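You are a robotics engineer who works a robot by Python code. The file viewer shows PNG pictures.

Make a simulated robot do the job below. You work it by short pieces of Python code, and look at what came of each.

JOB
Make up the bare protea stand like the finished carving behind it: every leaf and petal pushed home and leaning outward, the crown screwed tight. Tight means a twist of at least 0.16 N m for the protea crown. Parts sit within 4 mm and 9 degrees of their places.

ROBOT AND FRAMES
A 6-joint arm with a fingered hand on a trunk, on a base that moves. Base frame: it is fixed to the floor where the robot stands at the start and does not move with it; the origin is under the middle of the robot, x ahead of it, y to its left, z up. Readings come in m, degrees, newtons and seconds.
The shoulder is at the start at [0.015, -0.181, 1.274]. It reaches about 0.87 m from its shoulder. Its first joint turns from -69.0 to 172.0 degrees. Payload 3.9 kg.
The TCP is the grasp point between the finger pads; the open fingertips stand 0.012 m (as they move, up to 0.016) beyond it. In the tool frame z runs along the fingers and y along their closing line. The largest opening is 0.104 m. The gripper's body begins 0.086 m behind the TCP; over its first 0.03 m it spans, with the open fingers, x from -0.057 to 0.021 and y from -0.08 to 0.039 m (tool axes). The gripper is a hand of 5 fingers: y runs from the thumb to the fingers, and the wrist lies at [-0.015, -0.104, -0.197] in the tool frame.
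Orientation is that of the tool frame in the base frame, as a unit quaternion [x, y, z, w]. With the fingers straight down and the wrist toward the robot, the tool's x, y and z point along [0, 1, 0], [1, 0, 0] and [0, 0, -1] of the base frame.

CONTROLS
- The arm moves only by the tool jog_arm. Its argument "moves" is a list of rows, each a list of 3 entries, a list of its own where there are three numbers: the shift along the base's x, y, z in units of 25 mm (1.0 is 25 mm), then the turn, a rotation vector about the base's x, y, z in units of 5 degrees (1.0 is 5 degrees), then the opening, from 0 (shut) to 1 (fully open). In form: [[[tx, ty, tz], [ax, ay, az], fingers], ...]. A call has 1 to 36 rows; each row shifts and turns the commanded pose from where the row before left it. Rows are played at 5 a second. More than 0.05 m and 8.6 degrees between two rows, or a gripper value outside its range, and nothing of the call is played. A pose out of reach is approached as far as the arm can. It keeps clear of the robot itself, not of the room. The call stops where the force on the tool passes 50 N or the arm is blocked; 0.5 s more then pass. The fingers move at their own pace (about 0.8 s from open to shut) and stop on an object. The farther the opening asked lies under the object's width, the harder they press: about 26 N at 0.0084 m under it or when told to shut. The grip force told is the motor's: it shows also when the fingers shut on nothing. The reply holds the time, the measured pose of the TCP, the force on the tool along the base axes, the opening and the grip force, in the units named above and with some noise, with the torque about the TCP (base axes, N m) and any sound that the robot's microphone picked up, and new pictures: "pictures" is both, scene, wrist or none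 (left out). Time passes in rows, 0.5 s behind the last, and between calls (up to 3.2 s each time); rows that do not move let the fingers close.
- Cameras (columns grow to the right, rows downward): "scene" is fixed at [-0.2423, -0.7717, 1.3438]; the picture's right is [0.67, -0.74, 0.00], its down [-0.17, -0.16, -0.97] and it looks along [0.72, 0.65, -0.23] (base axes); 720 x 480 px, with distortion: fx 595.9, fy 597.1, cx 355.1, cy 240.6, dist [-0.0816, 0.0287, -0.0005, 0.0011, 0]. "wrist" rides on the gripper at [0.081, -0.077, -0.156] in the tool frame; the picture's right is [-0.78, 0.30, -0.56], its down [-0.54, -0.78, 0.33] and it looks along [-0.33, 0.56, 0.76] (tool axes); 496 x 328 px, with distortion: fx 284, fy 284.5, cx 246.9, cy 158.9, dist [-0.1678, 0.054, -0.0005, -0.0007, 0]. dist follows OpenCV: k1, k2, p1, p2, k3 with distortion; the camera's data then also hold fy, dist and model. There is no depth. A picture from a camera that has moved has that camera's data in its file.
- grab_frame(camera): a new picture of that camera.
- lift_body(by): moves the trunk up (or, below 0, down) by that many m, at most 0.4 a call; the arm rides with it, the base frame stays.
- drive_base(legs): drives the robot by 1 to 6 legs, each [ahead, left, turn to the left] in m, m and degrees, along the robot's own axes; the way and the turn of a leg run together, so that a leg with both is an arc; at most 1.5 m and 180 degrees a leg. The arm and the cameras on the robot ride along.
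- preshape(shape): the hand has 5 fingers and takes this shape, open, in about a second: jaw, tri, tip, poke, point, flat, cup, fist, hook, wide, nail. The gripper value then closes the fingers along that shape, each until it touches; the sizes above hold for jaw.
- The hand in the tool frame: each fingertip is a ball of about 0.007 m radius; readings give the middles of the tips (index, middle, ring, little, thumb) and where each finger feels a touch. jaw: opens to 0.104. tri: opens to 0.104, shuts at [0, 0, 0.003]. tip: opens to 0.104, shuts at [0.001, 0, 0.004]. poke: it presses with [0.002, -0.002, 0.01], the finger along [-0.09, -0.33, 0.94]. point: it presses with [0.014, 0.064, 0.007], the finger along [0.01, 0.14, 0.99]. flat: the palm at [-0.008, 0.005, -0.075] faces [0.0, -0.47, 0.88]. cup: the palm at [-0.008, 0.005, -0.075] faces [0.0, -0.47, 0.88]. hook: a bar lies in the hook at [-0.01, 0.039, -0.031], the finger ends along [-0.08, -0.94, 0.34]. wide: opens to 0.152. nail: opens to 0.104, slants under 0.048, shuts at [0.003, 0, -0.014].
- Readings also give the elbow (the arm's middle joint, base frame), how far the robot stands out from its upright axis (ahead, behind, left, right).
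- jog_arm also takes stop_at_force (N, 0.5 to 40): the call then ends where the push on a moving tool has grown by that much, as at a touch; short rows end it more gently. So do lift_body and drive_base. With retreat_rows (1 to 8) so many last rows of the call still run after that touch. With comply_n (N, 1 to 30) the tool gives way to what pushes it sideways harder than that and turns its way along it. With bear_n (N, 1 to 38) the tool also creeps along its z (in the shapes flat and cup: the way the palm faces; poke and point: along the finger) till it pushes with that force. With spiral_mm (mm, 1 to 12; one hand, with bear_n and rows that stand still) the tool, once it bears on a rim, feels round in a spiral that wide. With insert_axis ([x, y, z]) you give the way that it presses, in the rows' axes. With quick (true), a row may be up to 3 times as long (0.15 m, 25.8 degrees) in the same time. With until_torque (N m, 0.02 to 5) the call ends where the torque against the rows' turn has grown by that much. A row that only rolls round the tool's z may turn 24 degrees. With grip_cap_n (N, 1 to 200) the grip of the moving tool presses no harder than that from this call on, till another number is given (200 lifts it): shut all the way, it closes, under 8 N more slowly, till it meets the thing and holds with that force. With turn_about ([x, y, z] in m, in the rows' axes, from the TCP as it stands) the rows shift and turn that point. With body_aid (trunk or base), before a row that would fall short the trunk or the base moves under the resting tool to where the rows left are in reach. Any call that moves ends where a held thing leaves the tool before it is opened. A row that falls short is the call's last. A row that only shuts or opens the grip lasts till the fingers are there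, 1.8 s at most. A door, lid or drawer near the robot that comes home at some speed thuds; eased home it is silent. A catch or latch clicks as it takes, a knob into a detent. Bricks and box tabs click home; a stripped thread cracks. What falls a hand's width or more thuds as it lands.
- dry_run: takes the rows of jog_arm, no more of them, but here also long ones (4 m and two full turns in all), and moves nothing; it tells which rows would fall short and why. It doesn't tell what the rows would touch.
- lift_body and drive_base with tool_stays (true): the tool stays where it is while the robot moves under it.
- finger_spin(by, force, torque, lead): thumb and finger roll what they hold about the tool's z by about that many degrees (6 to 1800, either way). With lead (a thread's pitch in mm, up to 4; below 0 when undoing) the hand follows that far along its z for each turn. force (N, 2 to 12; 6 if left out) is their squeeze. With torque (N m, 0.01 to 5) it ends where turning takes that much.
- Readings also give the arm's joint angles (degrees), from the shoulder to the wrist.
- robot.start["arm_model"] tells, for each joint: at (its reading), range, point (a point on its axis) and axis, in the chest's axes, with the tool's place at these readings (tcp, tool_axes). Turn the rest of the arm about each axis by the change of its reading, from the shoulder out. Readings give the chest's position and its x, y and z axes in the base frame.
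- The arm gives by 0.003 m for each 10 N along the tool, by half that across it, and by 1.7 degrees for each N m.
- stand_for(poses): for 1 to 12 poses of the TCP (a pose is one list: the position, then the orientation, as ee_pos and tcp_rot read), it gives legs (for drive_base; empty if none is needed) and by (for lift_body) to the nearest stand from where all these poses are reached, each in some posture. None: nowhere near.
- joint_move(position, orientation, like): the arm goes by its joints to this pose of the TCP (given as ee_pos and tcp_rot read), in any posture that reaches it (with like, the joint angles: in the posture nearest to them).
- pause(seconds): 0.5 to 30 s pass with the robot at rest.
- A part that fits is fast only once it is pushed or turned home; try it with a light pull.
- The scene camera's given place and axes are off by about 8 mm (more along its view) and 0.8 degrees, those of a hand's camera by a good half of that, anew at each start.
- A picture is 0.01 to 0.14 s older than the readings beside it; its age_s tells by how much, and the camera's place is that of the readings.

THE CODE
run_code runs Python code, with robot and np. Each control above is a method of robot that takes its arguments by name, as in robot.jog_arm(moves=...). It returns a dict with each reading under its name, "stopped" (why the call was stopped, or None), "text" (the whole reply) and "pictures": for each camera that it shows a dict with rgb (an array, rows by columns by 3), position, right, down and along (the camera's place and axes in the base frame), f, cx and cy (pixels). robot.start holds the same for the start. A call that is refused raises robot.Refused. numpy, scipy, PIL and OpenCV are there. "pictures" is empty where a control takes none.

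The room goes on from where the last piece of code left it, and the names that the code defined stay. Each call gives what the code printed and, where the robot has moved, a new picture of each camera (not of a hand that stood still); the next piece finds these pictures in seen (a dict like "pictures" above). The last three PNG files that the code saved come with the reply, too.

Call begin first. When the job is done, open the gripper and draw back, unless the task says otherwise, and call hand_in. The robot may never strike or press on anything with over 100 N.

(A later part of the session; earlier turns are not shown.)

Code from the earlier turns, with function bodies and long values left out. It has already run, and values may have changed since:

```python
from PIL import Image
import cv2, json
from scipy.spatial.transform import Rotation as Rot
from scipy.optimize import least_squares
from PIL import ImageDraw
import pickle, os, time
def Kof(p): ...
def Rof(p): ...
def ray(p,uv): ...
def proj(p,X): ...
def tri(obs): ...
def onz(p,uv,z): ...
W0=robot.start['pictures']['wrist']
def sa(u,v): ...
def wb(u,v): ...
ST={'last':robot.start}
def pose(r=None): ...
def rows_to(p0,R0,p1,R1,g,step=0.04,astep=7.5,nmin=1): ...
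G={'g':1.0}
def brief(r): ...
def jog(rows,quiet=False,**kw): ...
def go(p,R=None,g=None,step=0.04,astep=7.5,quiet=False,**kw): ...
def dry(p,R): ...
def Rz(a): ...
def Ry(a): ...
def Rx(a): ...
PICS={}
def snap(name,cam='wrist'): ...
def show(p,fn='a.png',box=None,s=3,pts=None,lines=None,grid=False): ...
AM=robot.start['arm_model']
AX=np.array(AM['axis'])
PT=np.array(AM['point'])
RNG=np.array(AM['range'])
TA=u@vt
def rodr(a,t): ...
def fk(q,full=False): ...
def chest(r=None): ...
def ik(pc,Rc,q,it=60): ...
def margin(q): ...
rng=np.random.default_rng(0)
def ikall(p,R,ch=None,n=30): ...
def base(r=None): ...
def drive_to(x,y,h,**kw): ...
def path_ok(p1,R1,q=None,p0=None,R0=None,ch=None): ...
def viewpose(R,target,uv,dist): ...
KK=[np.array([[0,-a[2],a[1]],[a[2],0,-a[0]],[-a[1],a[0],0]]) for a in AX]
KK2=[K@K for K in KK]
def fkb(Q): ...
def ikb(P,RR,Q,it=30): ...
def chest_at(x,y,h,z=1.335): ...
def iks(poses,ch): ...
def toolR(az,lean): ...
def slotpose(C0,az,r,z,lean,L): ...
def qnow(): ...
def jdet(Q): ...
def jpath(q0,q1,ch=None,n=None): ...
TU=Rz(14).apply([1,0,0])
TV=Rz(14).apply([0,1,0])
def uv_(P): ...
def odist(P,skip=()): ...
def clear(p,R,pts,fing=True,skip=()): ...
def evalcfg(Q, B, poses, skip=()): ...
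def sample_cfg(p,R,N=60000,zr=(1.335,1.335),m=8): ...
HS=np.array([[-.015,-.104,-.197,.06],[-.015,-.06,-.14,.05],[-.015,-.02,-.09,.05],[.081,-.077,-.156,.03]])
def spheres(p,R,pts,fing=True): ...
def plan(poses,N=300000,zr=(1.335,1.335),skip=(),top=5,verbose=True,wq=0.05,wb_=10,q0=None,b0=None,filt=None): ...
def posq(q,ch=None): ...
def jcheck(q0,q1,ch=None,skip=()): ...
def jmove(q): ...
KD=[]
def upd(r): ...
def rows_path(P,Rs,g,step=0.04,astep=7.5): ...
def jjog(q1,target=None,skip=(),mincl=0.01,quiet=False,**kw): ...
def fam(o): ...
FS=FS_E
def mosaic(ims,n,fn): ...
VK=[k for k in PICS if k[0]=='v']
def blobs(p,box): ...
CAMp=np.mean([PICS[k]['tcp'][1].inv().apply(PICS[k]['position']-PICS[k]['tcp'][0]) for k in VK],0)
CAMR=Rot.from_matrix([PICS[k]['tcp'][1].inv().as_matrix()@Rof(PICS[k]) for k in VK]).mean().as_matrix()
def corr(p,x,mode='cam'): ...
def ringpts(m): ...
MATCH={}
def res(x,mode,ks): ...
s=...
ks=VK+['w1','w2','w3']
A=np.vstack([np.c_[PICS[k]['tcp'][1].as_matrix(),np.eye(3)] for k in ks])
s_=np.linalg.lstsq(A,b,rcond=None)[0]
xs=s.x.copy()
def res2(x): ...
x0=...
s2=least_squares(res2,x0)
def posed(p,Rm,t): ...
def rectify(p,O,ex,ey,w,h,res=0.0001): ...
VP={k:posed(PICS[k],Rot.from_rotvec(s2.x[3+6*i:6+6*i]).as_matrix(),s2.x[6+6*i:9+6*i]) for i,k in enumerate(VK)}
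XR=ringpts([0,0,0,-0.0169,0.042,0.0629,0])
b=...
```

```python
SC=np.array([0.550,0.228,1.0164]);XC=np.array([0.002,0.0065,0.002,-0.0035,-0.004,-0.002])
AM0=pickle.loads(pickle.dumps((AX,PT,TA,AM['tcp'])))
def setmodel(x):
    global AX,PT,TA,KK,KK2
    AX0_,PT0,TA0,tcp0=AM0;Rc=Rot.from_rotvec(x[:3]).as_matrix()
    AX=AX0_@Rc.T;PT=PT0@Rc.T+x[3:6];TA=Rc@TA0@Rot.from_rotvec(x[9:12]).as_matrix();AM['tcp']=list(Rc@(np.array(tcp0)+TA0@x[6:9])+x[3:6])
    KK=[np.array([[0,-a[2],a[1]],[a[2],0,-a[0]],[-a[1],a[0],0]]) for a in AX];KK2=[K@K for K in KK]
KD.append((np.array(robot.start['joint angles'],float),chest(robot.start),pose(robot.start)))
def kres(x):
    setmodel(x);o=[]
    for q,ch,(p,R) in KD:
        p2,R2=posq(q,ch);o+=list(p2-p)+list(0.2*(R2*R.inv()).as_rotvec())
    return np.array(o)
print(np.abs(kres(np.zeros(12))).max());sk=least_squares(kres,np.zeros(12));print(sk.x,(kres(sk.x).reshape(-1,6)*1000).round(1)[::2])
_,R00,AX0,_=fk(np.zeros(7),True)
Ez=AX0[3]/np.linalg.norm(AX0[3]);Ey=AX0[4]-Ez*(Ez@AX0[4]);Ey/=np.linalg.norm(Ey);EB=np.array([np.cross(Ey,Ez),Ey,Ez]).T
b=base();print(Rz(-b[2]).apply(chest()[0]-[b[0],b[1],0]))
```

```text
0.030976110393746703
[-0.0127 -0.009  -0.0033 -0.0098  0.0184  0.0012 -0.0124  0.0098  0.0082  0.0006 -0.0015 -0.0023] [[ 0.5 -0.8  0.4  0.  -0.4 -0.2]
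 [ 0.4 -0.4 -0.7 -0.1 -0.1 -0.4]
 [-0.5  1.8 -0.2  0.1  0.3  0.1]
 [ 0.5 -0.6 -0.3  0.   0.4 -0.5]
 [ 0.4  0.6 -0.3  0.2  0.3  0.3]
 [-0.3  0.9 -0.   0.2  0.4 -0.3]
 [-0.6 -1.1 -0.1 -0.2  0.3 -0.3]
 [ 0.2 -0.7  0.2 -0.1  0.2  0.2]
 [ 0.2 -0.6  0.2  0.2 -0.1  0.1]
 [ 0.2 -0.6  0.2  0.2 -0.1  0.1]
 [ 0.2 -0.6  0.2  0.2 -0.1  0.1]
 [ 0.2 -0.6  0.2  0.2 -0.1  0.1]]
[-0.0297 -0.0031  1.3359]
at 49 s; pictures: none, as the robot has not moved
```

```python
def chB(B): return chest_at(B[0],B[1],B[2],B[3])
def Bnow(): return np.r_[base(),chest()[0][2]]
def simclear(Q,Bs,skip=(),fing=True):
    Cm=Rot.from_euler('z',Bs[:,2:3],degrees=True).as_matrix();c=np.c_[Bs[:,:2],Bs[:,3]]+Cm@np.array([-0.03,-0.004,0])
    P,RR,axs,pts=fkb(Q)
    return clear(np.einsum('nij,nj->ni',Cm,P)+c,Cm@RR,np.einsum('nij,nkj->nki',Cm,pts)+c[:,None],fing,skip)
def simseq(seq,q,B,skip=()):
    out=[];cost=0
    for kind,v in seq:
        q1,B1=q.copy(),B.copy()
        if kind=='arm': q1=np.array(v,float)
        elif kind=='lift': B1[3]=v
        elif kind=='xy': B1[:2]=v
        elif kind=='turn': B1[2]=v
        n=int(max(np.abs(q1-q).max()/3,np.abs(B1-B)[[0,1,3]].max()/0.015,abs(B1[2]-B[2])/1.5))+2
        s=np.linspace(0,1,n)[:,None];Q=q+(q1-q)*s;Bs=B+(B1-B)*s
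        cl=simclear(Q,Bs,skip)
        if kind=='arm':
            d,sv=jdet(Q)
            if not(np.all(d<0) or np.all(d>0)) or sv.min()<0.012: cl=cl*0-1
        out.append(cl);q,B=q1,B1
    return out
ZTOP=1.345
def raised(q,dz,B):
    if dz==0: return q
    ch=chB(B);p,R=posq(q,ch);c,C=ch;q2=q
    for s in (0.33,0.66,1):
        q2,ok=ik(C.T@(p+[0,0,dz*s]-c),C.T@R.as_matrix(),q2,40)
        if not ok or margin(q2)<4: 
            q2=q.copy();q2[0]+=np.degrees(dz/0.45);return q2
    return q2
import itertools
def route(q1,B1,want=0.035,skip=()):
    q0,B0=qnow(),Bnow();B1=np.array(B1,float);best=None
    c0=simclear(q0[None],B0[None],skip)[0];c1=simclear(q1[None],B1[None],skip)[0]
    for zt in sorted({max(B0[3],B1[3]),ZTOP}):
      for dz in (0,0.06,0.12):
        qa,qb=raised(q0,dz,B0),raised(q1,dz,B1)
        for order in itertools.permutations([('arm',qb),('xy',B1[:2]),('turn',B1[2])]):
            seq=[('lift',zt)]+([('arm',qa)] if dz else [])+list(order)+([('arm',q1)] if dz else [])+[('lift',B1[3])]
            cl=simseq(seq,q0,B0,skip)
            a=np.concatenate(cl);need=np.full(len(a),want)
            # allow the low clearance of the two ends as long as it grows away from them
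            i=0
            while i<len(a) and a[i]<want and a[i]>=min(c0,want)-0.003: i+=1
            j=len(a)-1
            while j>=0 and a[j]<want and a[j]>=min(c1,want)-0.003: j-=1
            m=a[i:j+1].min() if j>=i else min(c0,c1,want)
            if j<i and max(c0,c1)<want and len(a)>14: m=a.min()
            sc=min(m,want)*100-dz*2-(zt-1.2)*0.5+min(a.mean(),0.1)
            if best is None or sc>best[0]: best=(sc,m,seq)
    return best[1],best[2]
def legs_to(x,y,h):
    b=base(); a=np.radians(b[2]); d=np.array([x,y])-b[:2]
    return [float(np.cos(a)*d[0]+np.sin(a)*d[1]),float(-np.sin(a)*d[0]+np.cos(a)*d[1]),float(h-b[2])]
def runseq(seq,skip=()):
    for kind,v in seq:
        r=None
        if kind=='arm':
            if np.abs(v-qnow()).max()>1: r=jjog(np.array(v,float),skip=skip,quiet=True,mincl=0.0)
        elif kind=='lift':
            dz=min(v-chest()[0][2],ST['last']['trunk travel left (down, up)'][1])
            if abs(dz)>0.008: r=upd(robot.lift_body(by=float(dz)))
        elif kind=='xy':
            l=legs_to(v[0],v[1],0)
            if np.hypot(l[0],l[1])>0.012: r=upd(robot.drive_base(legs=[[l[0],l[1],0.]]))
        elif kind=='turn':
            dh=float(v-base()[2])
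            if abs(dh)>1.2: r=upd(robot.drive_base(legs=[[0.,0.,dh]]))
        if r is not None and r['stopped']:
            brief(r);raise RuntimeError('stopped in %s: %s'%(kind,r['stopped']))
def travel(pl,target,skip=(),minc=0.02,k=-1):
    q1=pl['Q'][k];m,seq=route(q1,pl['B'],skip=skip)
    print('route clearance %.3f'%m,[(a,np.round(v,2).tolist()) for a,v in seq if a!='arm'])
    assert m>=minc,'route too tight'
    runseq(seq,skip)
    e=target[0]-pose()[0];a=np.degrees((target[1]*pose()[1].inv()).magnitude());print('  left over',e,round(a,1))
    assert np.linalg.norm(e)<0.06 and a<12
    return go(target[0],target[1])
UF=lambda Q,B:(Q[:,1]>95)&(Q[:,5]>0)&(jdet(Q)[0]<0)
def sample_U(p,R,N=60000,zr=(1.335,1.335),m=8):
    lo=RNG[:,0]+m;hi=RNG[:,1]-m;lo[2]=hi[2]=0
    Q=rng.uniform([-58,98,0,25,0,0,0],[10,139,0,135,0,0,0],(N,7));h=rng.uniform(-30,120,N)
    Cm=Rot.from_euler('z',h[:,None],degrees=True).as_matrix()
    P,RR,axs,pts=fkb(Q);R3=RR@R00.T
    W=EB.T@R3.transpose(0,2,1)@Cm.transpose(0,2,1)@R.as_matrix()@R00.T@EB
    Q[:,5]=np.degrees(np.arccos(np.clip(W[:,2,2],-1,1)));Q[:,4]=np.degrees(np.arctan2(W[:,1,2],W[:,0,2]));Q[:,6]=np.degrees(np.arctan2(W[:,2,1],-W[:,2,0]))
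    k=np.all((Q>=lo)&(Q<=hi),1);Q,Cm,h=Q[k],Cm[k],h[k]
    P,RR,axs,pts=fkb(Q);zc=p[2]-P[:,2]
    c=np.array(p)-np.einsum('nij,nj->ni',Cm,P);b=c-Cm@np.array([-0.03,-0.004,0])
    u,v=uv_(b);k=(zc>zr[0]-0.01)&(zc<zr[1]+0.01)&(u<-0.51)&(v>-0.7)&(v<0.85)&(u>-0.95)
    Q,B=Q[k],np.c_[b[k,:2],h[k],np.clip(zc[k],*zr)]
    if len(Q)==0: return Q,B
    k=jdet(Q)[0]<0;return Q[k],B[k]
def planU(poses,N=30000,zr=(1.08,1.345),skip=(),verbose=True,stay=6):
    Q,B=sample_U(*poses[0],N=N,zr=zr);Q,B=Q[:2500],B[:2500];B0=Bnow()
    # also the present stand, at several trunk heights
    for z in [B0[3]]+list(np.arange(zr[1],zr[0],-0.03)):
        for q,m,s in fam(iks(poses[:1],chB(np.r_[B0[:3],z]))[0]): Q=np.r_[Q,q[None]];B=np.r_[B,np.r_[B0[:3],z][None]]
    if len(Q)==0: return None
    Qs,ok,M,SV,CL,d=evalcfg(Q,B,poses,skip)
    sc=np.minimum(M,20)+300*np.minimum(SV,0.07)+200*np.minimum(CL,0.05)-8*np.linalg.norm(B[:,:2]-B0[:2],axis=1)-0.03*np.abs(B[:,2]-B0[2])-8*np.abs(B[:,3]-B0[3])+stay*np.all(B[:,:3]==B0[:3],1)
    sc[~ok|(CL<0.005)|(M<5)]=-999;i=np.argmax(sc)
    if sc[i]<-900: return None
    if verbose: print('  sc%.0f'%sc[i],Qs[i,0].round(0),B[i].round(2),'m%.0f sv%.3f cl%.3f'%(M[i],SV[i],CL[i]))
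    return dict(Q=Qs[i],B=B[i],m=M[i],sv=SV[i],cl=CL[i],sc=sc[i])
def handclear(p,R,skip=()):
    S=np.r_[HS,FS];return (odist(p+R.apply(S[:,:3]),skip)-S[:,3]).min()
def viewplan(target,campos,uv=(150,130),rolls=range(0,360,20),minc=0.025,skip=()):
    d=np.array(target)-campos;d/=np.linalg.norm(d);x=np.array([(uv[0]-246.9)/284,(uv[1]-158.9)/284,1]);x=CAMR@x/np.linalg.norm(x)
    R0=Rot.align_vectors([d],[x])[0];best=None
    for a in rolls:
        R=Rot.from_rotvec(d*np.radians(a))*R0;p=np.array(campos)-R.apply(CAMp)
        if handclear(p,R,skip)<minc: continue
        pl=planU([(p,R)],N=8000,verbose=False,skip=skip)
        if pl and (best is None or pl['sc']>best[0]['sc']): best=(pl,(p,R))
    if best: pl=best[0];print('  sc%.0f'%pl['sc'],pl['Q'][0].round(0),pl['B'].round(2),best[1][0],best[1][1].as_matrix()[:,2])
    return best
def W(u,v,z): return np.r_[(SC+u*TU+v*TV)[:2],z]
OB={'table':('b',-0.13,0.62,-1.6,1.4,0.83),'red':('b',-0.08,0.36,0.16,0.38,0.935),'pink':('b',-0.08,0.36,-0.42,-0.20,0.935),
    'rhino':('b',-0.08,0.5,-0.9,-0.44,1.03),'sign':('b',0.2,0.6,0.6,1.1,1.12),'model':('c',0.39,-0.02,0.16,1.14),'stand':('c',0,0,0.085,1.035)}
t=time.time()
vp=viewplan(W(0.05,-0.31,0.85),W(0.0,-0.18,1.13));print(time.time()-t)
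print(route(vp[0]['Q'][0],vp[0]['B']))
```

```text
sc49 [ -39.  120.    0.   78.  -92.   49. -114.] [-0.04  0.26 27.54  1.26] [ 0.5903 -0.0724  0.9862] [-0.1925 -0.1105 -0.975 ]
1.504133701324463
(np.float64(0.03950439554769138), [('lift', 1.345), ('turn', np.float64(27.544793207728553)), ('arm', array([ -39.0904,  120.4001,    0.    ,   77.9071,  -91.6078,   48.8305, -114.0701])), ('xy', array([-0.0395,  0.2551])), ('lift', np.float64(1.2615046256191613))])
at 49 s; pictures: none, as the robot has not moved
```

```python
r=travel(*vp);r=upd(robot.pause(seconds=0.5));print(r['text'])
p=snap('p1');show(p,'a.png',s=3,grid=50)
```

```text
route clearance 0.040 [('lift', 1.34), ('turn', 27.54), ('xy', [-0.04, 0.26]), ('lift', 1.26)]
  left over [ 0.0009 -0.002   0.0018] 0.2
t57 p [ 0.5911 -0.0727  0.9842] F [-0.8, 0.0, -0.2] T [-0.01, -0.01, 0.02] gap 0.1038 gf 0.0 J [-35.4, 118.5, 0.0, 79.0, -93.9, 50.5, -114.2] 
time_s: 57.8
ee_pos: [0.5911, -0.0726, 0.9842]
tcp_rot: [0.861, 0.496, -0.113, -0.001]
ft_force: [0.4, 0.4, -0.1]
mean force: [0.23, -0.01, -0.08]
torque: [0.03, -0.01, 0.0]
finger_gap: 0.1038
grasp_force: 0.1
shape: jaw
fingertips: [[0.0054, 0.0578, 0.0029], [-0.011, 0.0595, 0.0044], [-0.0277, 0.0584, 0.0002], [-0.0434, 0.0572, -0.0197], [0.0002, -0.0587, 0.0026]]
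joint angles: [-35.5, 118.5, 0.0, 79.0, -93.9, 50.5, -114.2]
elbow: [0.2996, -0.0983, 1.3692]
trunk travel left (down, up): [-0.364, 0.093]
robot x, y, heading: [-0.042, 0.2591, 27.6]
stands out: [0.464, 0.31, 0.284, 0.666]
chest position: [-0.0597, 0.2415, 1.2609]
chest axes: [[0.8852, 0.4646, -0.0246], [-0.4647, 0.8855, 0.0042], [0.0238, 0.0077, 0.9997]]
at 58 s; pictures: scene, wrist, a.png
```

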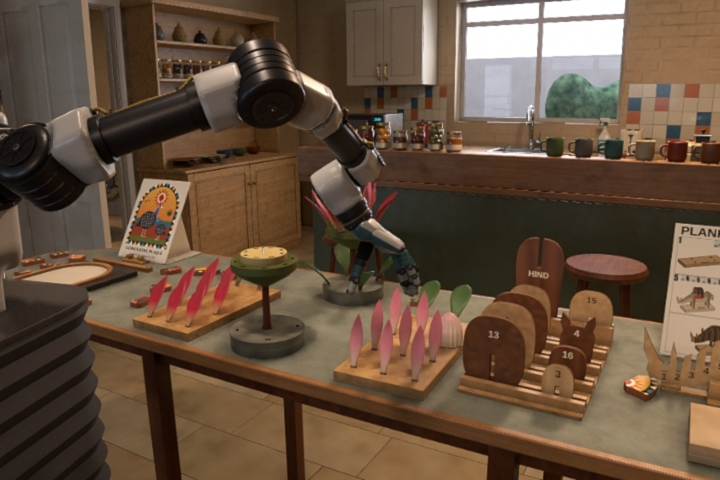

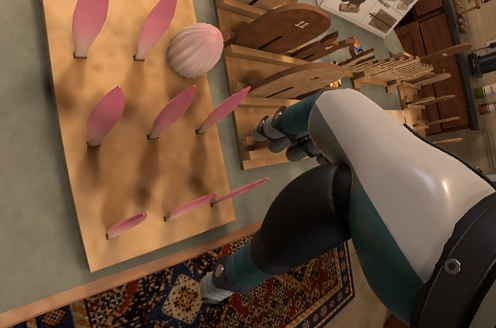

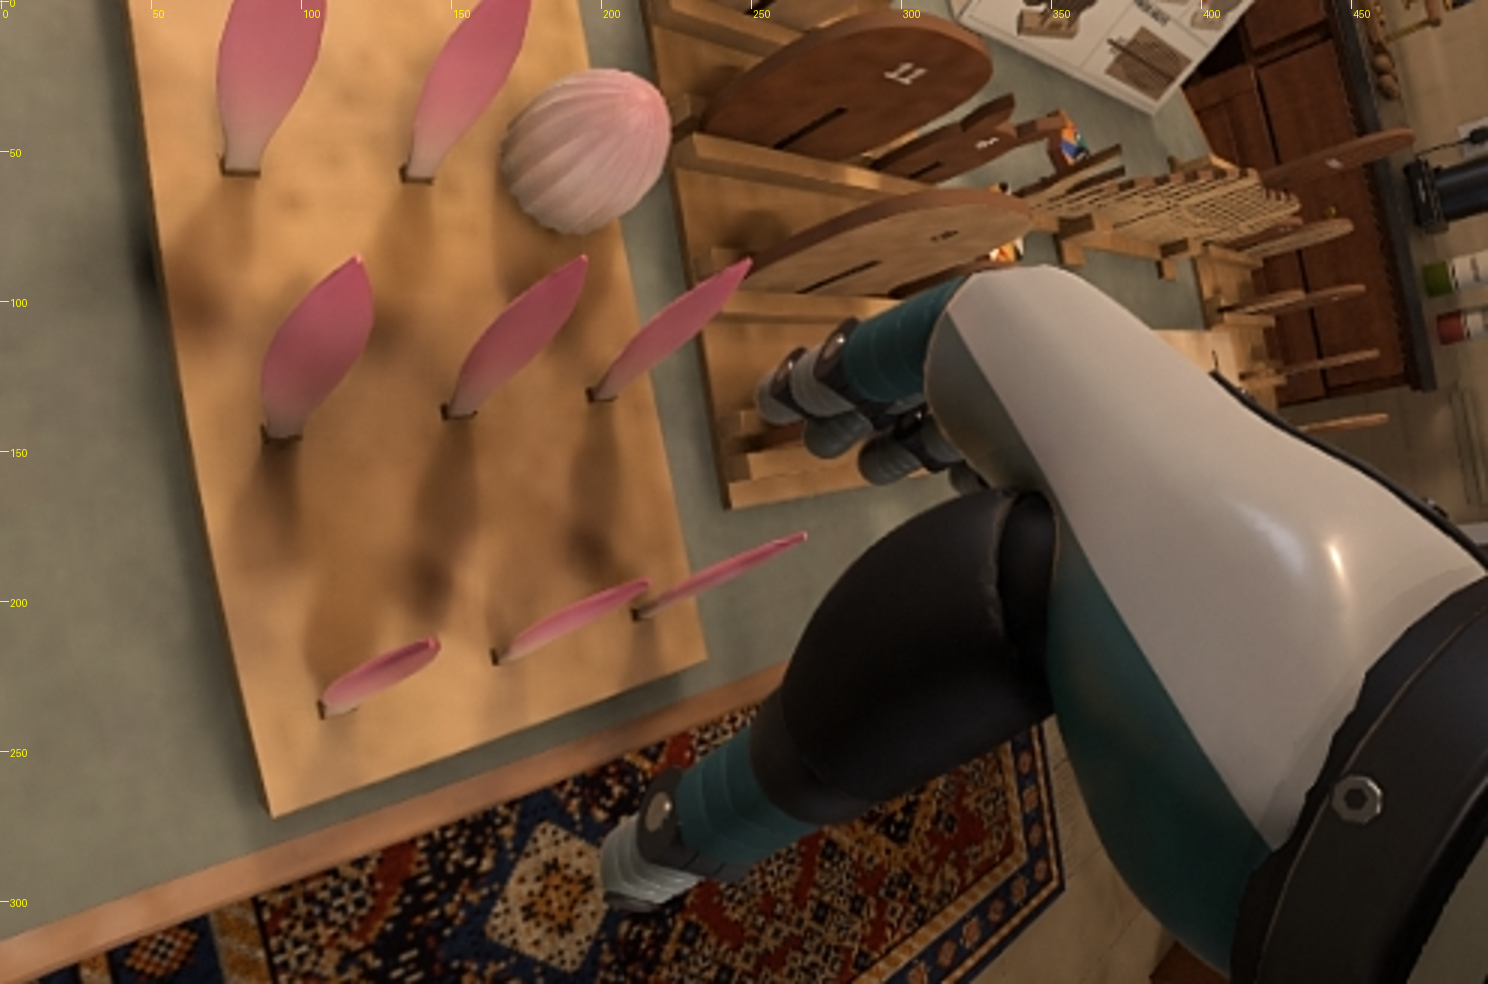

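```python
def look(name,target,campos,uv=(150,130),**kw):
    vp=viewplan(target,campos,uv,**kw)
    if vp is None: print('no view',name);return
    travel(*vp);upd(robot.pause(seconds=0.5));return snap(name)
look('p2',W(0.22,-0.31,0.85),W(0.20,-0.16,1.13))
look('p3',W(0.14,-0.31,0.85),W(0.0,-0.40,1.16))
for k,f in (('p2','a.png'),('p3','b.png')):
    if k in PICS: show(PICS[k],f,(0,0,330,328),4,grid=20)
```

```text
sc49 [-39. 122.   0.  64. -83.  69. -97.] [ 0.02  0.16 47.2   1.2 ] [ 0.7482 -0.0002  0.9865] [-0.169  -0.0643 -0.9835]
route clearance 0.036 [('lift', 1.34), ('turn', 47.2), ('xy', [0.02, 0.16]), ('lift', 1.2)]
  left over [-0.007   0.0059 -0.0007] 0.6
t69 p [0.7474 0.0004 0.9846] F [0.5, 0.2, -0.2] T [0.02, -0.04, 0.0] gap 0.1038 gf 0.0 J [-23.7, 115.2, 0.0, 72.6, -94.1, 75.3, -93.7] 
  sc50 [-38. 120.   0.  70. -22.  49.  25.] [ 0.03  0.14 31.21  1.23] [ 0.7457 -0.0447  1.0443] [ 0.7006  0.0252 -0.7131]
route clearance 0.035 [('lift', 1.23), ('xy', [0.03, 0.14]), ('turn', 31.21), ('lift', 1.23)]
  left over [-0.0073 -0.0117  0.0316] 3.9
t81 p [ 0.7495 -0.046   1.0425] F [-0.5, 0.1, -0.9] T [-0.01, -0.02, 0.0] gap 0.1038 gf 0.0 J [-40.7, 121.3, 0.0, 64.5, -16.0, 51.3, 19.2]
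at 82 s; pictures: scene, wrist, a.png, b.png
```

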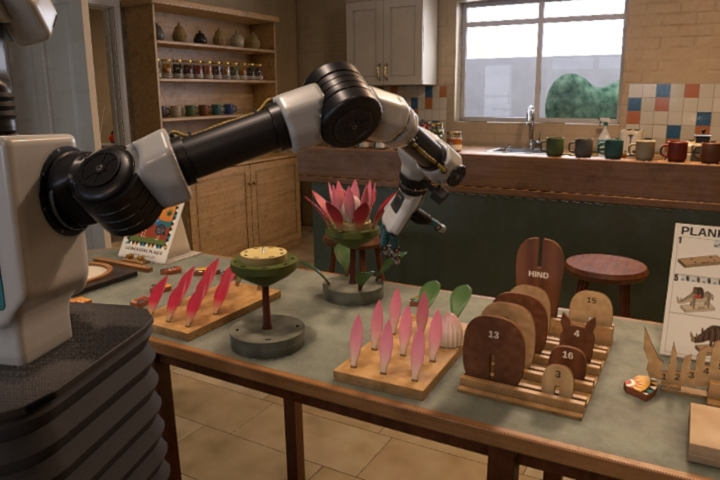

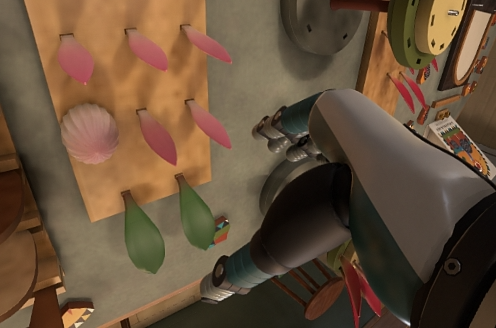

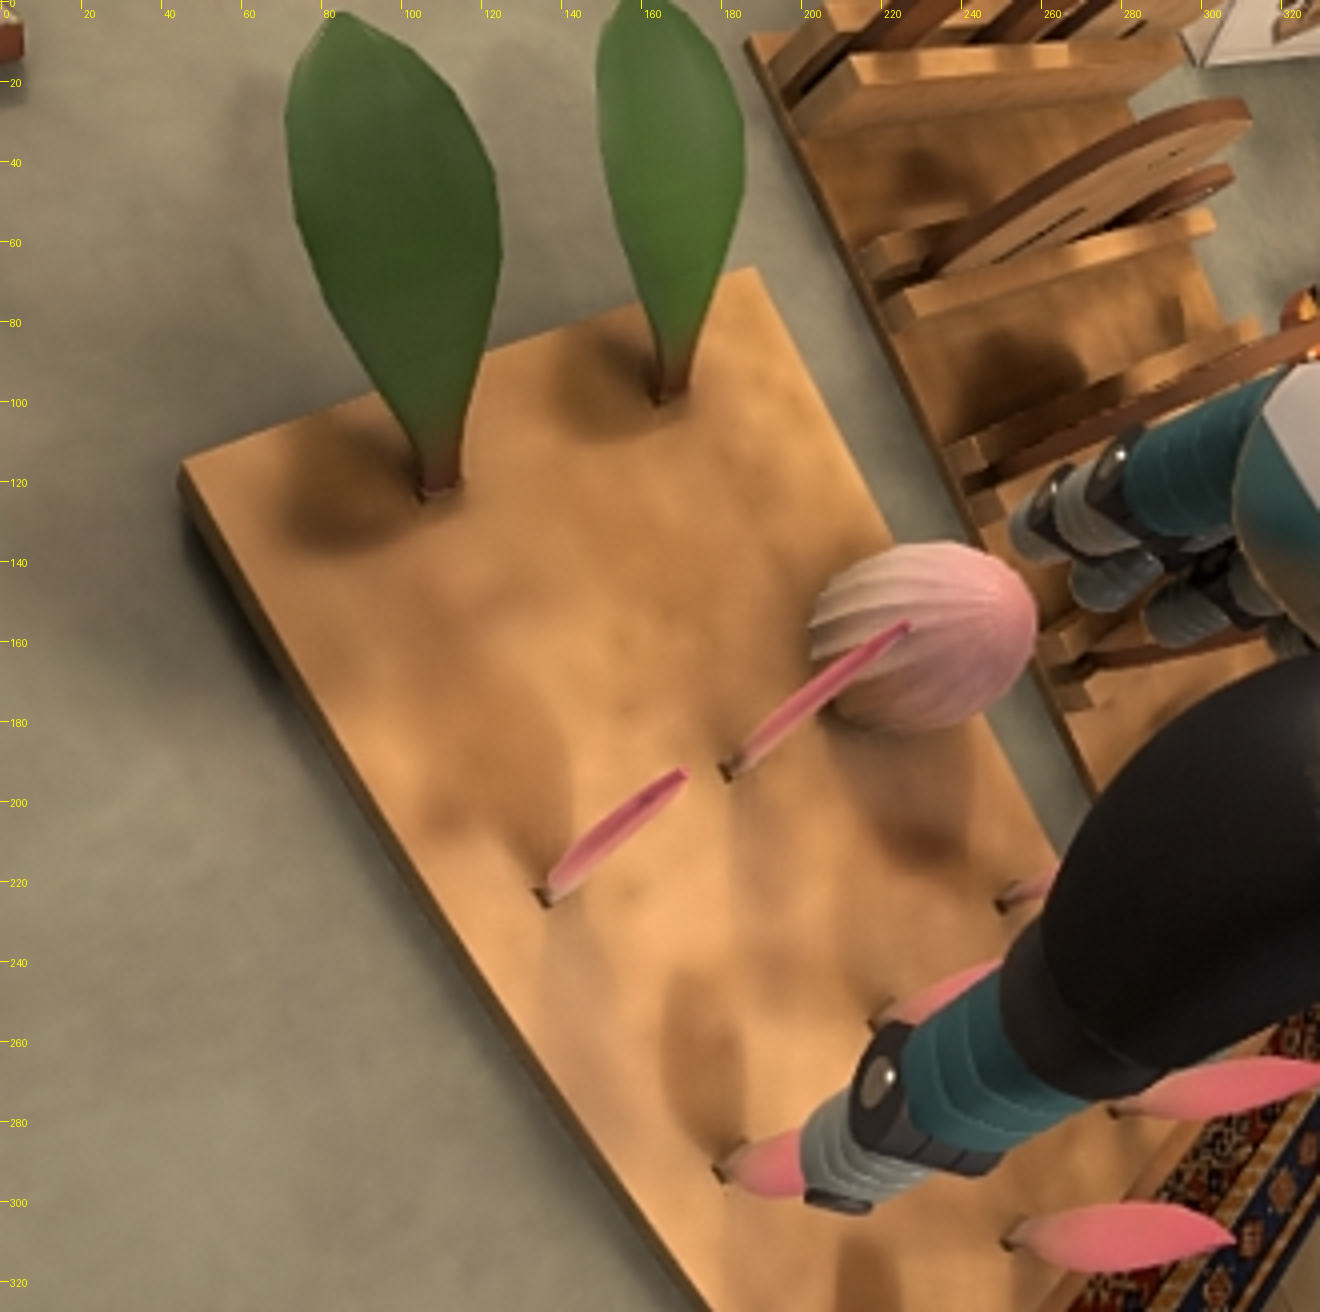

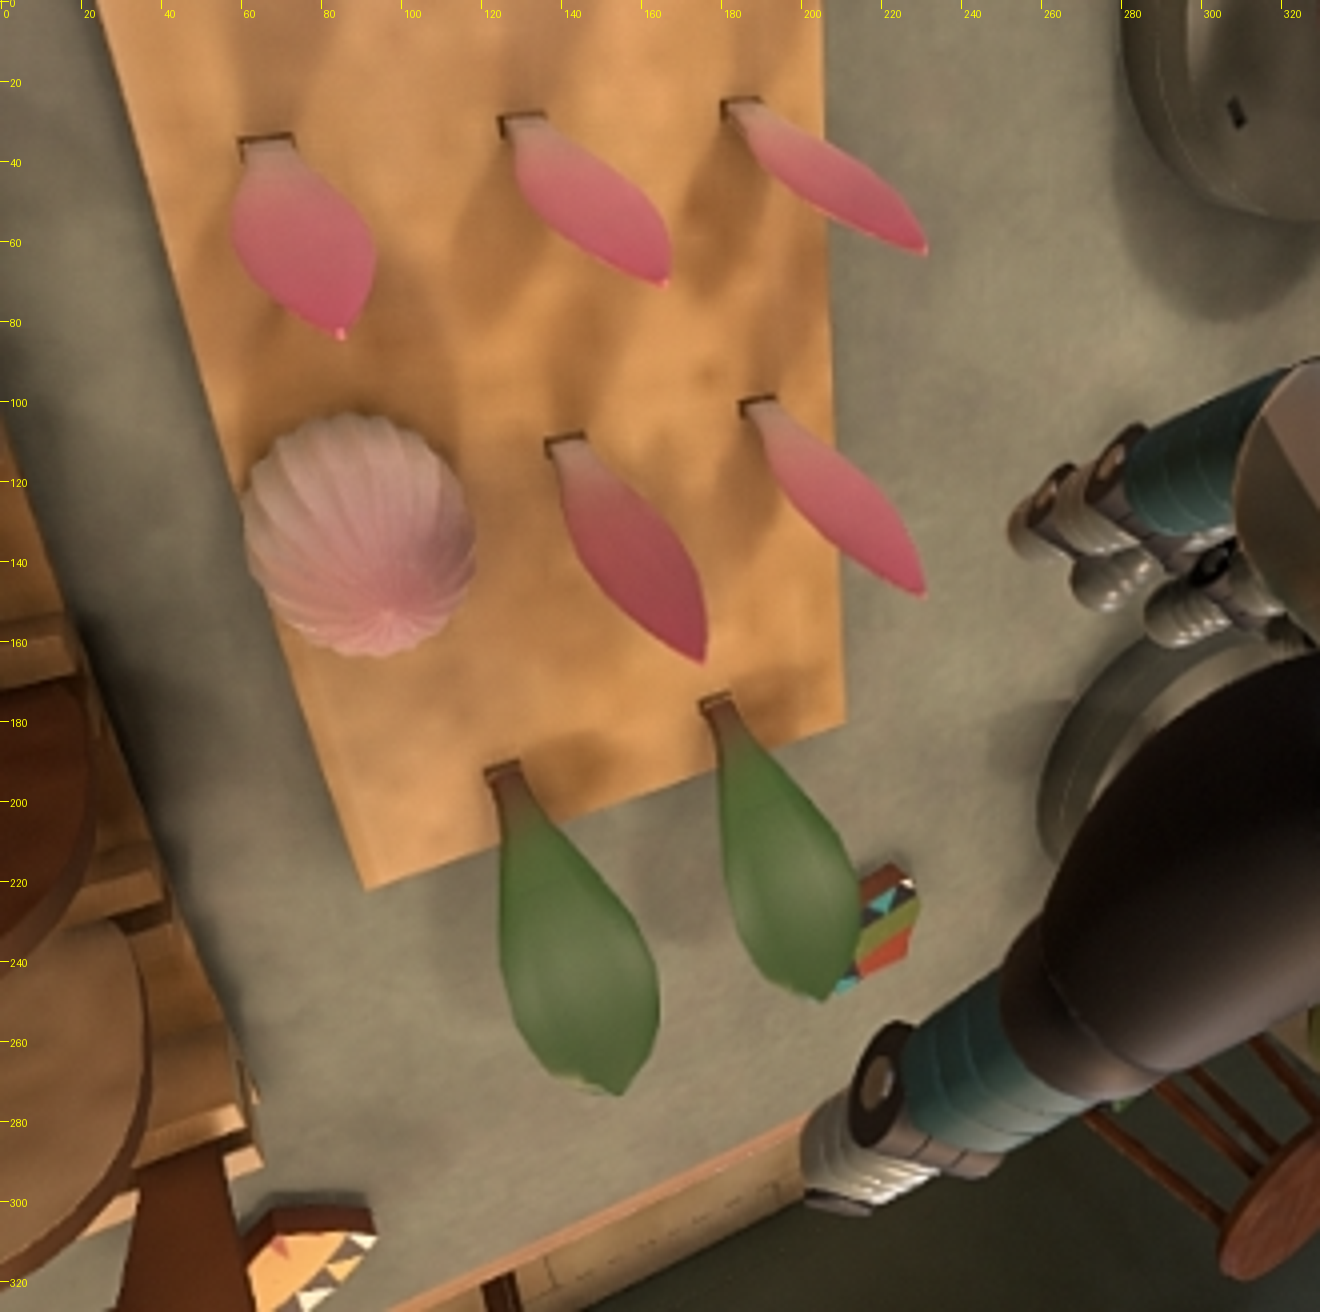

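```python
for q,(c,C),(p,R) in KD[-18:]:
    print(q,c,np.degrees(Rot.from_matrix(C).as_euler('ZYX')).round(1),p)
def cp(k): return corr(PICS[k],XC)
PICS['w0']=W0
def z4(u,v): return np.array([(u+.5)/4-.5,(v+.5)/4-.5])
F={'cNL':[('w0',wb(93,402)),('w1',wb(283,358)),('p1',wb(273,817))],
'cNR':[('w0',wb(416,505)),('w1',wb(483,556)),('p1',wb(707,658))],
'cFL':[('w1',wb(597,150)),('p2',z4(182,463)),('p3',z4(846,721))],
'cFR':[('w0',wb(537,108)),('w1',wb(730,298)),('p2',z4(754,266)),('p3',z4(366,890))],
'tip20':[('w0',wb(325,2)),('w1',wb(594,150)),('p2',z4(688,771)),('p3',z4(925,596))],
'tip21':[('w0',wb(425,54)),('w1',wb(654,215)),('p2',z4(910,625)),('p3',z4(705,664))],
'tip10':[('w0',wb(263,108)),('w1',wb(513,199)),('p1',wb(358,256)),('p3',z4(927,254))],
'tip11':[('w0',wb(377,160)),('w1',wb(581,272)),('p1',wb(586,256)),('p3',z4(667,286))],
'tip12':[('w0',wb(484,208)),('w1',wb(647,343)),('p1',wb(751,259)),('p3',z4(341,339))],
'tip00':[('w0',wb(190,240)),('w1',wb(416,264)),('p1',wb(437,640)),('p2',z4(1237,1240))],
'tip02':[('w0',wb(441,338)),('w1',wb(564,424)),('p1',wb(807,535))],
'slot10':[('p1',wb(281,433)),('p3',z4(742,108))],
'slot11':[('p1',wb(460,410)),('p3',z4(523,124))],
'slot12':[('p1',wb(601,394)),('p3',z4(267,146))],
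'slot20':[('p1',wb(240,167)),('p3',z4(758,406))],
'slot21':[('p1',wb(417,173)),('p3',z4(566,445))],
'slotL0':[('p2',z4(439,490)),('p3',z4(716,702))],
'slotL1':[('p2',z4(671,396)),('p3',z4(503,773))],
'tipL0':[('w1',wb(712,118)),('p2',z4(338,12)),('p3',z4(822,1000))],
'tipL1':[('w1',wb(770,184)),('p3',z4(620,1094))],
'crowntop':[('p1',wb(651,98)),('p3',z4(392,614)),('p2',z4(1018,612))]}
FP={}
for n,o in F.items():
    X,e=tri([(cp(k),uv) for k,uv in o]);FP[n]=X;print(n,X,np.round(uv_(X),4),[a.tolist() for a in e])
```

```text
[ -39.2  120.4    0.    77.8  -91.6   48.8 -114.2] [-0.1098  0.2733  1.3418] [27.7  0.1  0.3] [ 0.5443 -0.0362  1.0622]
[ -39.1  120.4    0.    78.3  -92.    49.  -113.6] [-0.0627  0.2367  1.3413] [27.7  0.1  0.3] [ 0.5888 -0.0702  1.062 ]
[ -35.5  118.6    0.    79.5  -94.2   50.5 -113.5] [-0.0599  0.2415  1.2607] [27.7  1.4  0.2] [ 0.5894 -0.0704  0.9844]
[ -35.4  118.5    0.    79.   -93.9   50.5 -114.2] [-0.0596  0.2414  1.2609] [27.7  1.4  0.3] [ 0.5911 -0.0727  0.9842]
[ -35.5  118.5    0.    79.   -93.9   50.5 -114.2] [-0.0597  0.2415  1.2609] [27.7  1.4  0.2] [ 0.5911 -0.0726  0.9842]
[ -39.   120.1    0.    77.7  -91.8   49.  -114.4] [-0.0632  0.238   1.3454] [27.7  0.1  0.2] [ 0.5887 -0.0719  1.0667]
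[-39.7 122.9   0.   63.  -81.6  69.3 -97.8] [-0.0632  0.2377  1.3452] [27.7  0.1  0.3] [ 0.5946 -0.1335  1.1284]
[-39.6 122.8   0.   63.1 -81.7  69.3 -97.8] [-0.0561  0.2297  1.3453] [47.   0.   0.3] [0.6875 0.0972 1.1275]
[-34.2 119.6   0.   66.8 -87.   71.6 -96.2] [0.0208 0.1399 1.3462] [47.   0.8  0.2] [ 0.7543 -0.0048  1.129 ]
[-25.1 115.9   0.   69.9 -92.4  74.9 -95.6] [0.029  0.1514 1.202 ] [47.   4.3  0.2] [ 0.7552 -0.0061  0.9872]
[-23.7 115.2   0.   72.6 -94.1  75.3 -93.7] [0.0291 0.1514 1.202 ] [47.   4.3  0.2] [0.7474 0.0004 0.9846]
[-23.7 115.2   0.   72.6 -94.1  75.2 -93.7] [0.0291 0.1514 1.202 ] [47.   4.3  0.2] [0.7474 0.0004 0.9846]
[-26.4 116.5   0.   71.6 -92.4  74.2 -93.9] [0.0265 0.1483 1.2255] [47.   3.3  0.2] [0.7486 0.0003 1.0065]
[-25.5 115.4   0.   71.7 -93.3  74.8 -94.1] [0.0316 0.1424 1.2269] [47.   3.6 -0. ] [ 0.7519 -0.0101  1.0081]
[-38.  120.4   0.   69.8 -22.7  49.5  25.7] [0.0313 0.1432 1.2257] [47.   3.6 -0. ] [0.774  0.1762 1.0122]
[-48.5 125.7   0.   61.5  -9.6  51.5  18.3] [-0.0016  0.1382  1.2267] [30.8  2.1 -0.7] [ 0.753  -0.033   1.0127]
[-40.7 121.3   0.   64.5 -16.   51.3  19.2] [-0.0016  0.138   1.2267] [30.8  2.1 -0.7] [ 0.7495 -0.046   1.0425]
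[-40.7 121.2   0.   64.5 -16.   51.2  19.2] [-0.0019  0.1378  1.2267] [30.8  2.1 -0.7] [ 0.7493 -0.0462  1.0428]
cNL [ 0.5218 -0.0127  0.8212] [-0.0856 -0.2267] [[-0.7, -0.4], [0.4, 0.5], [0.0, 0.1]]
cNR [ 0.5696 -0.1932  0.8237] [-0.0828 -0.4134] [[-0.6, -0.3], [0.3, 0.5], [0.1, -0.0]]
cFL [0.8653 0.0773 0.8278] [ 0.2695 -0.2225] [[-0.8, 0.3], [1.0, -0.0], [0.5, 1.5]]
cFR [ 0.9118 -0.1023  0.8279] [ 0.2711 -0.408 ] [[-0.4, -0.3], [0.1, 1.0], [0.2, 0.5], [1.3, 1.3]]
tip20 [0.7633 0.021  0.9292] [ 0.1569 -0.2525] [[-1.5, -0.5], [0.5, 0.5], [0.7, 0.7], [-0.8, 1.0]]
tip21 [ 0.7795 -0.0418  0.9289] [ 0.1574 -0.3173] [[-0.9, -0.7], [0.1, 0.5], [0.4, 0.3], [-0.7, 0.7]]
tip10 [ 0.672  -0.0024  0.9296] [ 0.0627 -0.253 ] [[-1.6, -1.3], [0.5, 0.8], [0.6, 0.1], [-0.7, -0.3]]
tip11 [ 0.6884 -0.0656  0.9293] [ 0.0633 -0.3184] [[-1.1, -1.1], [0.0, 0.5], [0.6, 0.3], [-1.2, 0.3]]
tip12 [ 0.7053 -0.1287  0.929 ] [ 0.0644 -0.3837] [[-0.8, -0.7], [-0.0, 0.5], [0.4, 0.1], [-1.0, 0.4]]
tip00 [ 0.5878 -0.0384  0.9382] [-0.0278 -0.2676] [[9.3, -2.8], [8.0, 2.8], [20.7, -7.7], [-20.1, 40.3]]
tip02 [ 0.6145 -0.1531  0.9274] [-0.0296 -0.3854] [[-0.7, -0.1], [0.5, 0.3], [0.1, 0.1]]
slot10 [ 0.6473 -0.0083  0.8276] [ 0.0372 -0.2528] [[0.1, 0.4], [0.1, 0.3]]
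slot11 [ 0.664  -0.0714  0.8281] [ 0.0382 -0.3181] [[0.1, 0.5], [0.1, 0.6]]
slot12 [ 0.6802 -0.1341  0.8268] [ 0.0387 -0.3828] [[0.2, 0.7], [0.3, 1.0]]
slot20 [0.7379 0.0149 0.8273] [ 0.1308 -0.2522] [[0.0, 0.2], [0.0, 0.1]]
slot21 [ 0.7546 -0.0477  0.8274] [ 0.1318 -0.3171] [[0.1, 0.5], [0.2, 0.5]]
slotL0 [0.8501 0.018  0.8258] [ 0.2404 -0.2764] [[-0.1, 0.4], [-0.1, 0.3]]
slotL1 [ 0.87   -0.059   0.8265] [ 0.2411 -0.3559] [[-0.0, 0.2], [-0.0, 0.1]]
tipL0 [0.9383 0.0419 0.9016] [ 0.3318 -0.2745] [[-0.4, 1.2], [-0.1, -0.0], [1.9, 1.4]]
tipL1 [ 0.9447 -0.0392  0.9124] [ 0.3183 -0.3548] [[-0.1, 1.1], [2.1, 0.9]]
crowntop [ 0.777  -0.1095  0.8952] [ 0.1386 -0.3824] [[-0.2, 0.0], [0.1, -0.5], [0.2, -0.5]]
at 82 s; pictures: none, as the robot has not moved
```

```python
def chests(Bs):
    Bs=np.atleast_2d(Bs);pit=30*np.maximum(0,1.325-Bs[:,3])
    Cz=Rot.from_euler('z',Bs[:,2:3],degrees=True)
    c=np.c_[Bs[:,:2],Bs[:,3]]+Cz.apply(np.c_[-0.03+0.1*(1.345-Bs[:,3]),np.full(len(Bs),-0.003),np.zeros(len(Bs))])
    return c,(Cz*Rot.from_euler('y',pit[:,None],degrees=True)).as_matrix()
def chB(B): c,C=chests(np.array(B,float));return c[0],C[0]
def simclear(Q,Bs,skip=(),fing=True):
    c,Cm=chests(Bs);P,RR,axs,pts=fkb(Q)
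    return clear(np.einsum('nij,nj->ni',Cm,P)+c,Cm@RR,np.einsum('nij,nkj->nki',Cm,pts)+c[:,None],fing,skip)
def evalcfg(Q,B,poses,skip=()):
    c,Cm=chests(B)
    M=np.full(len(Q),99.);SV=M.copy();CL=M.copy();OKK=np.ones(len(Q),bool);Qs=[];d0=None
    for p,R in poses:
        Pc=np.einsum('nji,nj->ni',Cm,np.array(p)-c);Rc=Cm.transpose(0,2,1)@R.as_matrix()
        Q2,ok,mg,sv=ikb(Pc,Rc,Q,8);d=np.sign(jdet(Q2)[0])
        OKK&=ok&(np.abs(Q2-Q).max(1)<50)&(d<0)&(Q2[:,1]>92)&(Q2[:,5]>0);Q=Q2;M=np.minimum(M,mg);SV=np.minimum(SV,sv);Qs.append(Q)
        CL=np.minimum(CL,simclear(Q,B,skip,False))
    return np.stack(Qs,1),OKK,M,SV,CL,d
def qat(p,R,B,q):
    c,C=chB(B);q2,ok,mg,sv=ikb((C.T@(p-c))[None],(C.T@R.as_matrix())[None],np.array(q,float)[None],15);return q2[0],ok[0],mg[0],sv[0]
def qnom(): 
    q,ok,mg,sv=qat(*pose(),Bnow(),qnow());return q if ok and jdet(q)[0][0]<0 else qnow()
def simseq(seq,q,B,skip=()):
    out=[]
    for kind,v in seq:
        q1,B1=q.copy(),B.copy()
        if kind=='arm': q1=np.array(v,float)
        elif kind=='lift':
            B1[3]=v;p,R=posq(q,chB(B))
            if abs(v-B[3])>1e-4:
                q1,ok,mg,sv=qat(p+[0,0,v-B[3]],R,B1,q)
                if not ok or mg<2 or sv<0.015 or jdet(q1)[0][0]>0: out.append(np.array([-1.]));q1=q.copy()
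        elif kind=='xy': B1[:2]=v
        elif kind=='turn': B1[2]=v
        n=int(max(np.abs(q1-q).max()/3,np.abs(B1-B)[[0,1,3]].max()/0.015,abs(B1[2]-B[2])/1.5))+2
        s=np.linspace(0,1,n)[:,None];Q=q+(q1-q)*s;Bs=B+(B1-B)*s
        cl=simclear(Q,Bs,skip)
        if kind=='arm':
            d,sv=jdet(Q)
            if not np.all(d<0) or sv.min()<0.015: cl=cl*0-1
        out.append(cl);q,B=q1,B1
    return out
def route(q1,B1,want=0.045,skip=()):
    q0,B0=qnom(),Bnow();B1=np.array(B1,float);best=None
    c0=simclear(q0[None],B0[None],skip)[0];c1=simclear(q1[None],B1[None],skip)[0]
    p0,R0=pose();p1,R1=posq(q1,chB(B1))
    for zt in sorted({max(B0[3],B1[3]),min(ZTOP,max(B0[3],B1[3])+0.06),ZTOP}):
      qs,ok0,_,_=qat(p0+[0,0,zt-B0[3]],R0,np.r_[B0[:3],zt],q0);qe,ok1,_,_=qat(p1+[0,0,zt-B1[3]],R1,np.r_[B1[:3],zt],q1)
      if not(ok0 and ok1): continue
      for dza,dzb in ((0,0),(0.06,0),(0,0.06),(0.06,0.06),(0.12,0.06),(0.06,0.12),(0.12,0.12),(0.18,0.18)):
        qa,qb=raised(qs,dza,np.r_[B0[:3],zt]),raised(qe,dzb,np.r_[B1[:3],zt])
        for order in itertools.permutations([('arm',qb),('xy',B1[:2]),('turn',B1[2])]):
            seq=[('lift',zt)]+([('arm',qa)] if dza else [])+list(order)+([('arm',qe)] if dzb else [])+[('lift',B1[3])]
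            a=np.concatenate(simseq(seq,q0,B0,skip))
            i=0
            while i<len(a)-1 and a[i]<want and a[i+1]>=a[:i+1].max()-0.002: i+=1
            j=len(a)-1
            while j>0 and a[j]<want and a[j-1]>=a[j:].max()-0.002: j-=1
            m=a[i:j+1].min() if j>=i else a.max()
            sc=min(m,want)*100-(dza+dzb)*1.5-(zt-1.2)*0.5+min(a.mean(),0.1)
            if best is None or sc>best[0]: best=(sc,m,seq)
        if best[1]>=want: break
      if best[1]>=want: break
    return best[1],best[2]
def jjog(q1,target=None,skip=(),mincl=0.01,quiet=False,**kw):
    J=jcheck(qnom(),q1,chB(Bnow()),skip=skip)
    assert J['same'],'branch change'
    assert J['cl'].min()>min(mincl,J['cl'][0]-0.004,J['cl'][-1]-0.004),('clearance',J['cl'])
    p0,R0=pose();n=len(J['p']);Rs=Rot.from_matrix(J['R']);s=np.linspace(0,1,n)
    p1,R1=target if target is not None else (J['p'][-1],Rs[-1])
    P=J['p']+np.outer(1-s,p0-J['p'][0])+np.outer(s,p1-J['p'][-1])
    Rs=Rot.from_rotvec(np.outer(1-s,(R0*Rs[0].inv()).as_rotvec())+np.outer(s,(R1*Rs[-1].inv()).as_rotvec()))*Rs
    r=jog(rows_path(P,Rs,G['g']),quiet=quiet,**kw)
    if not r['stopped'] and (np.linalg.norm(pose()[0]-p1)>0.012 or (pose()[1]*R1.inv()).magnitude()>0.06): print(r['text']);raise RuntimeError('fell short')
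    return r
def runseq(seq,skip=()):
    zp=Bnow()[3]
    for kind,v in seq:
        r=None
        if kind=='arm':
            if np.abs(v-qnom()).max()>1:
                tg=posq(np.array(v,float),chB(np.r_[base(),zp]));q,ok,_,_=qat(*tg,Bnow(),v)
                r=jjog(q if ok else np.array(v,float),tg,skip=skip,quiet=True,mincl=0.0)
        elif kind=='lift':
            dz=min(v-zp,ST['last']['trunk travel left (down, up)'][1]);zp=v
            if abs(dz)>0.006: r=upd(robot.lift_body(by=float(dz)))
        elif kind=='xy':
            l=legs_to(v[0],v[1],0)
            if np.hypot(l[0],l[1])>0.010: r=upd(robot.drive_base(legs=[[l[0],l[1],0.]]))
        elif kind=='turn':
            dh=float(v-base()[2])
            if abs(dh)>1.0: r=upd(robot.drive_base(legs=[[0.,0.,dh]]))
        if r is not None and r['stopped']:
            brief(r);raise RuntimeError('stopped in %s: %s'%(kind,r['stopped']))
look('r1',W(0.06,0.27,0.85),W(-0.02,0.20,1.17))
look('r2',W(0.22,0.27,0.85),W(0.10,0.38,1.15))
for k,f in (('r1','a.png'),('r2','b.png')):
    if k in PICS: show(PICS[k],f,(0,0,330,328),4,grid=20)
```

```text
sc50 [ -20.  126.    0.   98.  -69.   38. -146.] [ 0.03  0.14 64.71  1.19] [0.5631 0.4007 0.9977] [-0.1883 -0.1093 -0.976 ]
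route clearance 0.048 [('lift', 1.23), ('xy', [0.03, 0.14]), ('turn', 64.71), ('lift', 1.19)]
  left over [ 0.0022  0.0003 -0.0025] 0.1
t96 p [0.5642 0.401  0.9963] F [0.1, 0.0, -0.2] T [0.02, -0.02, 0.03] gap 0.1038 gf 0.1 J [-13.3, 120.5, 0.0, 102.4, -77.3, 43.0, -141.5] 
  sc50 [-21. 122.   0.  78. -89.  80. -94.] [ 0.02  0.14 88.82  1.19] [0.6128 0.5045 1.0099] [-0.0927 -0.2021 -0.975 ]
route clearance 0.046 [('lift', 1.19), ('turn', 88.82), ('xy', [0.02, 0.14]), ('lift', 1.19)]
  left over [-0.0006 -0.0076 -0.0001] 0.9
t104 p [0.6122 0.5051 1.0093] F [-0.3, -0.2, 0.5] T [0.0, -0.03, 0.0] gap 0.1038 gf 0.0 J [-8.7, 112.9, 0.0, 85.3, -99.1, 89.0, -91.3]
at 105 s; pictures: scene, wrist, a.png, b.png
```

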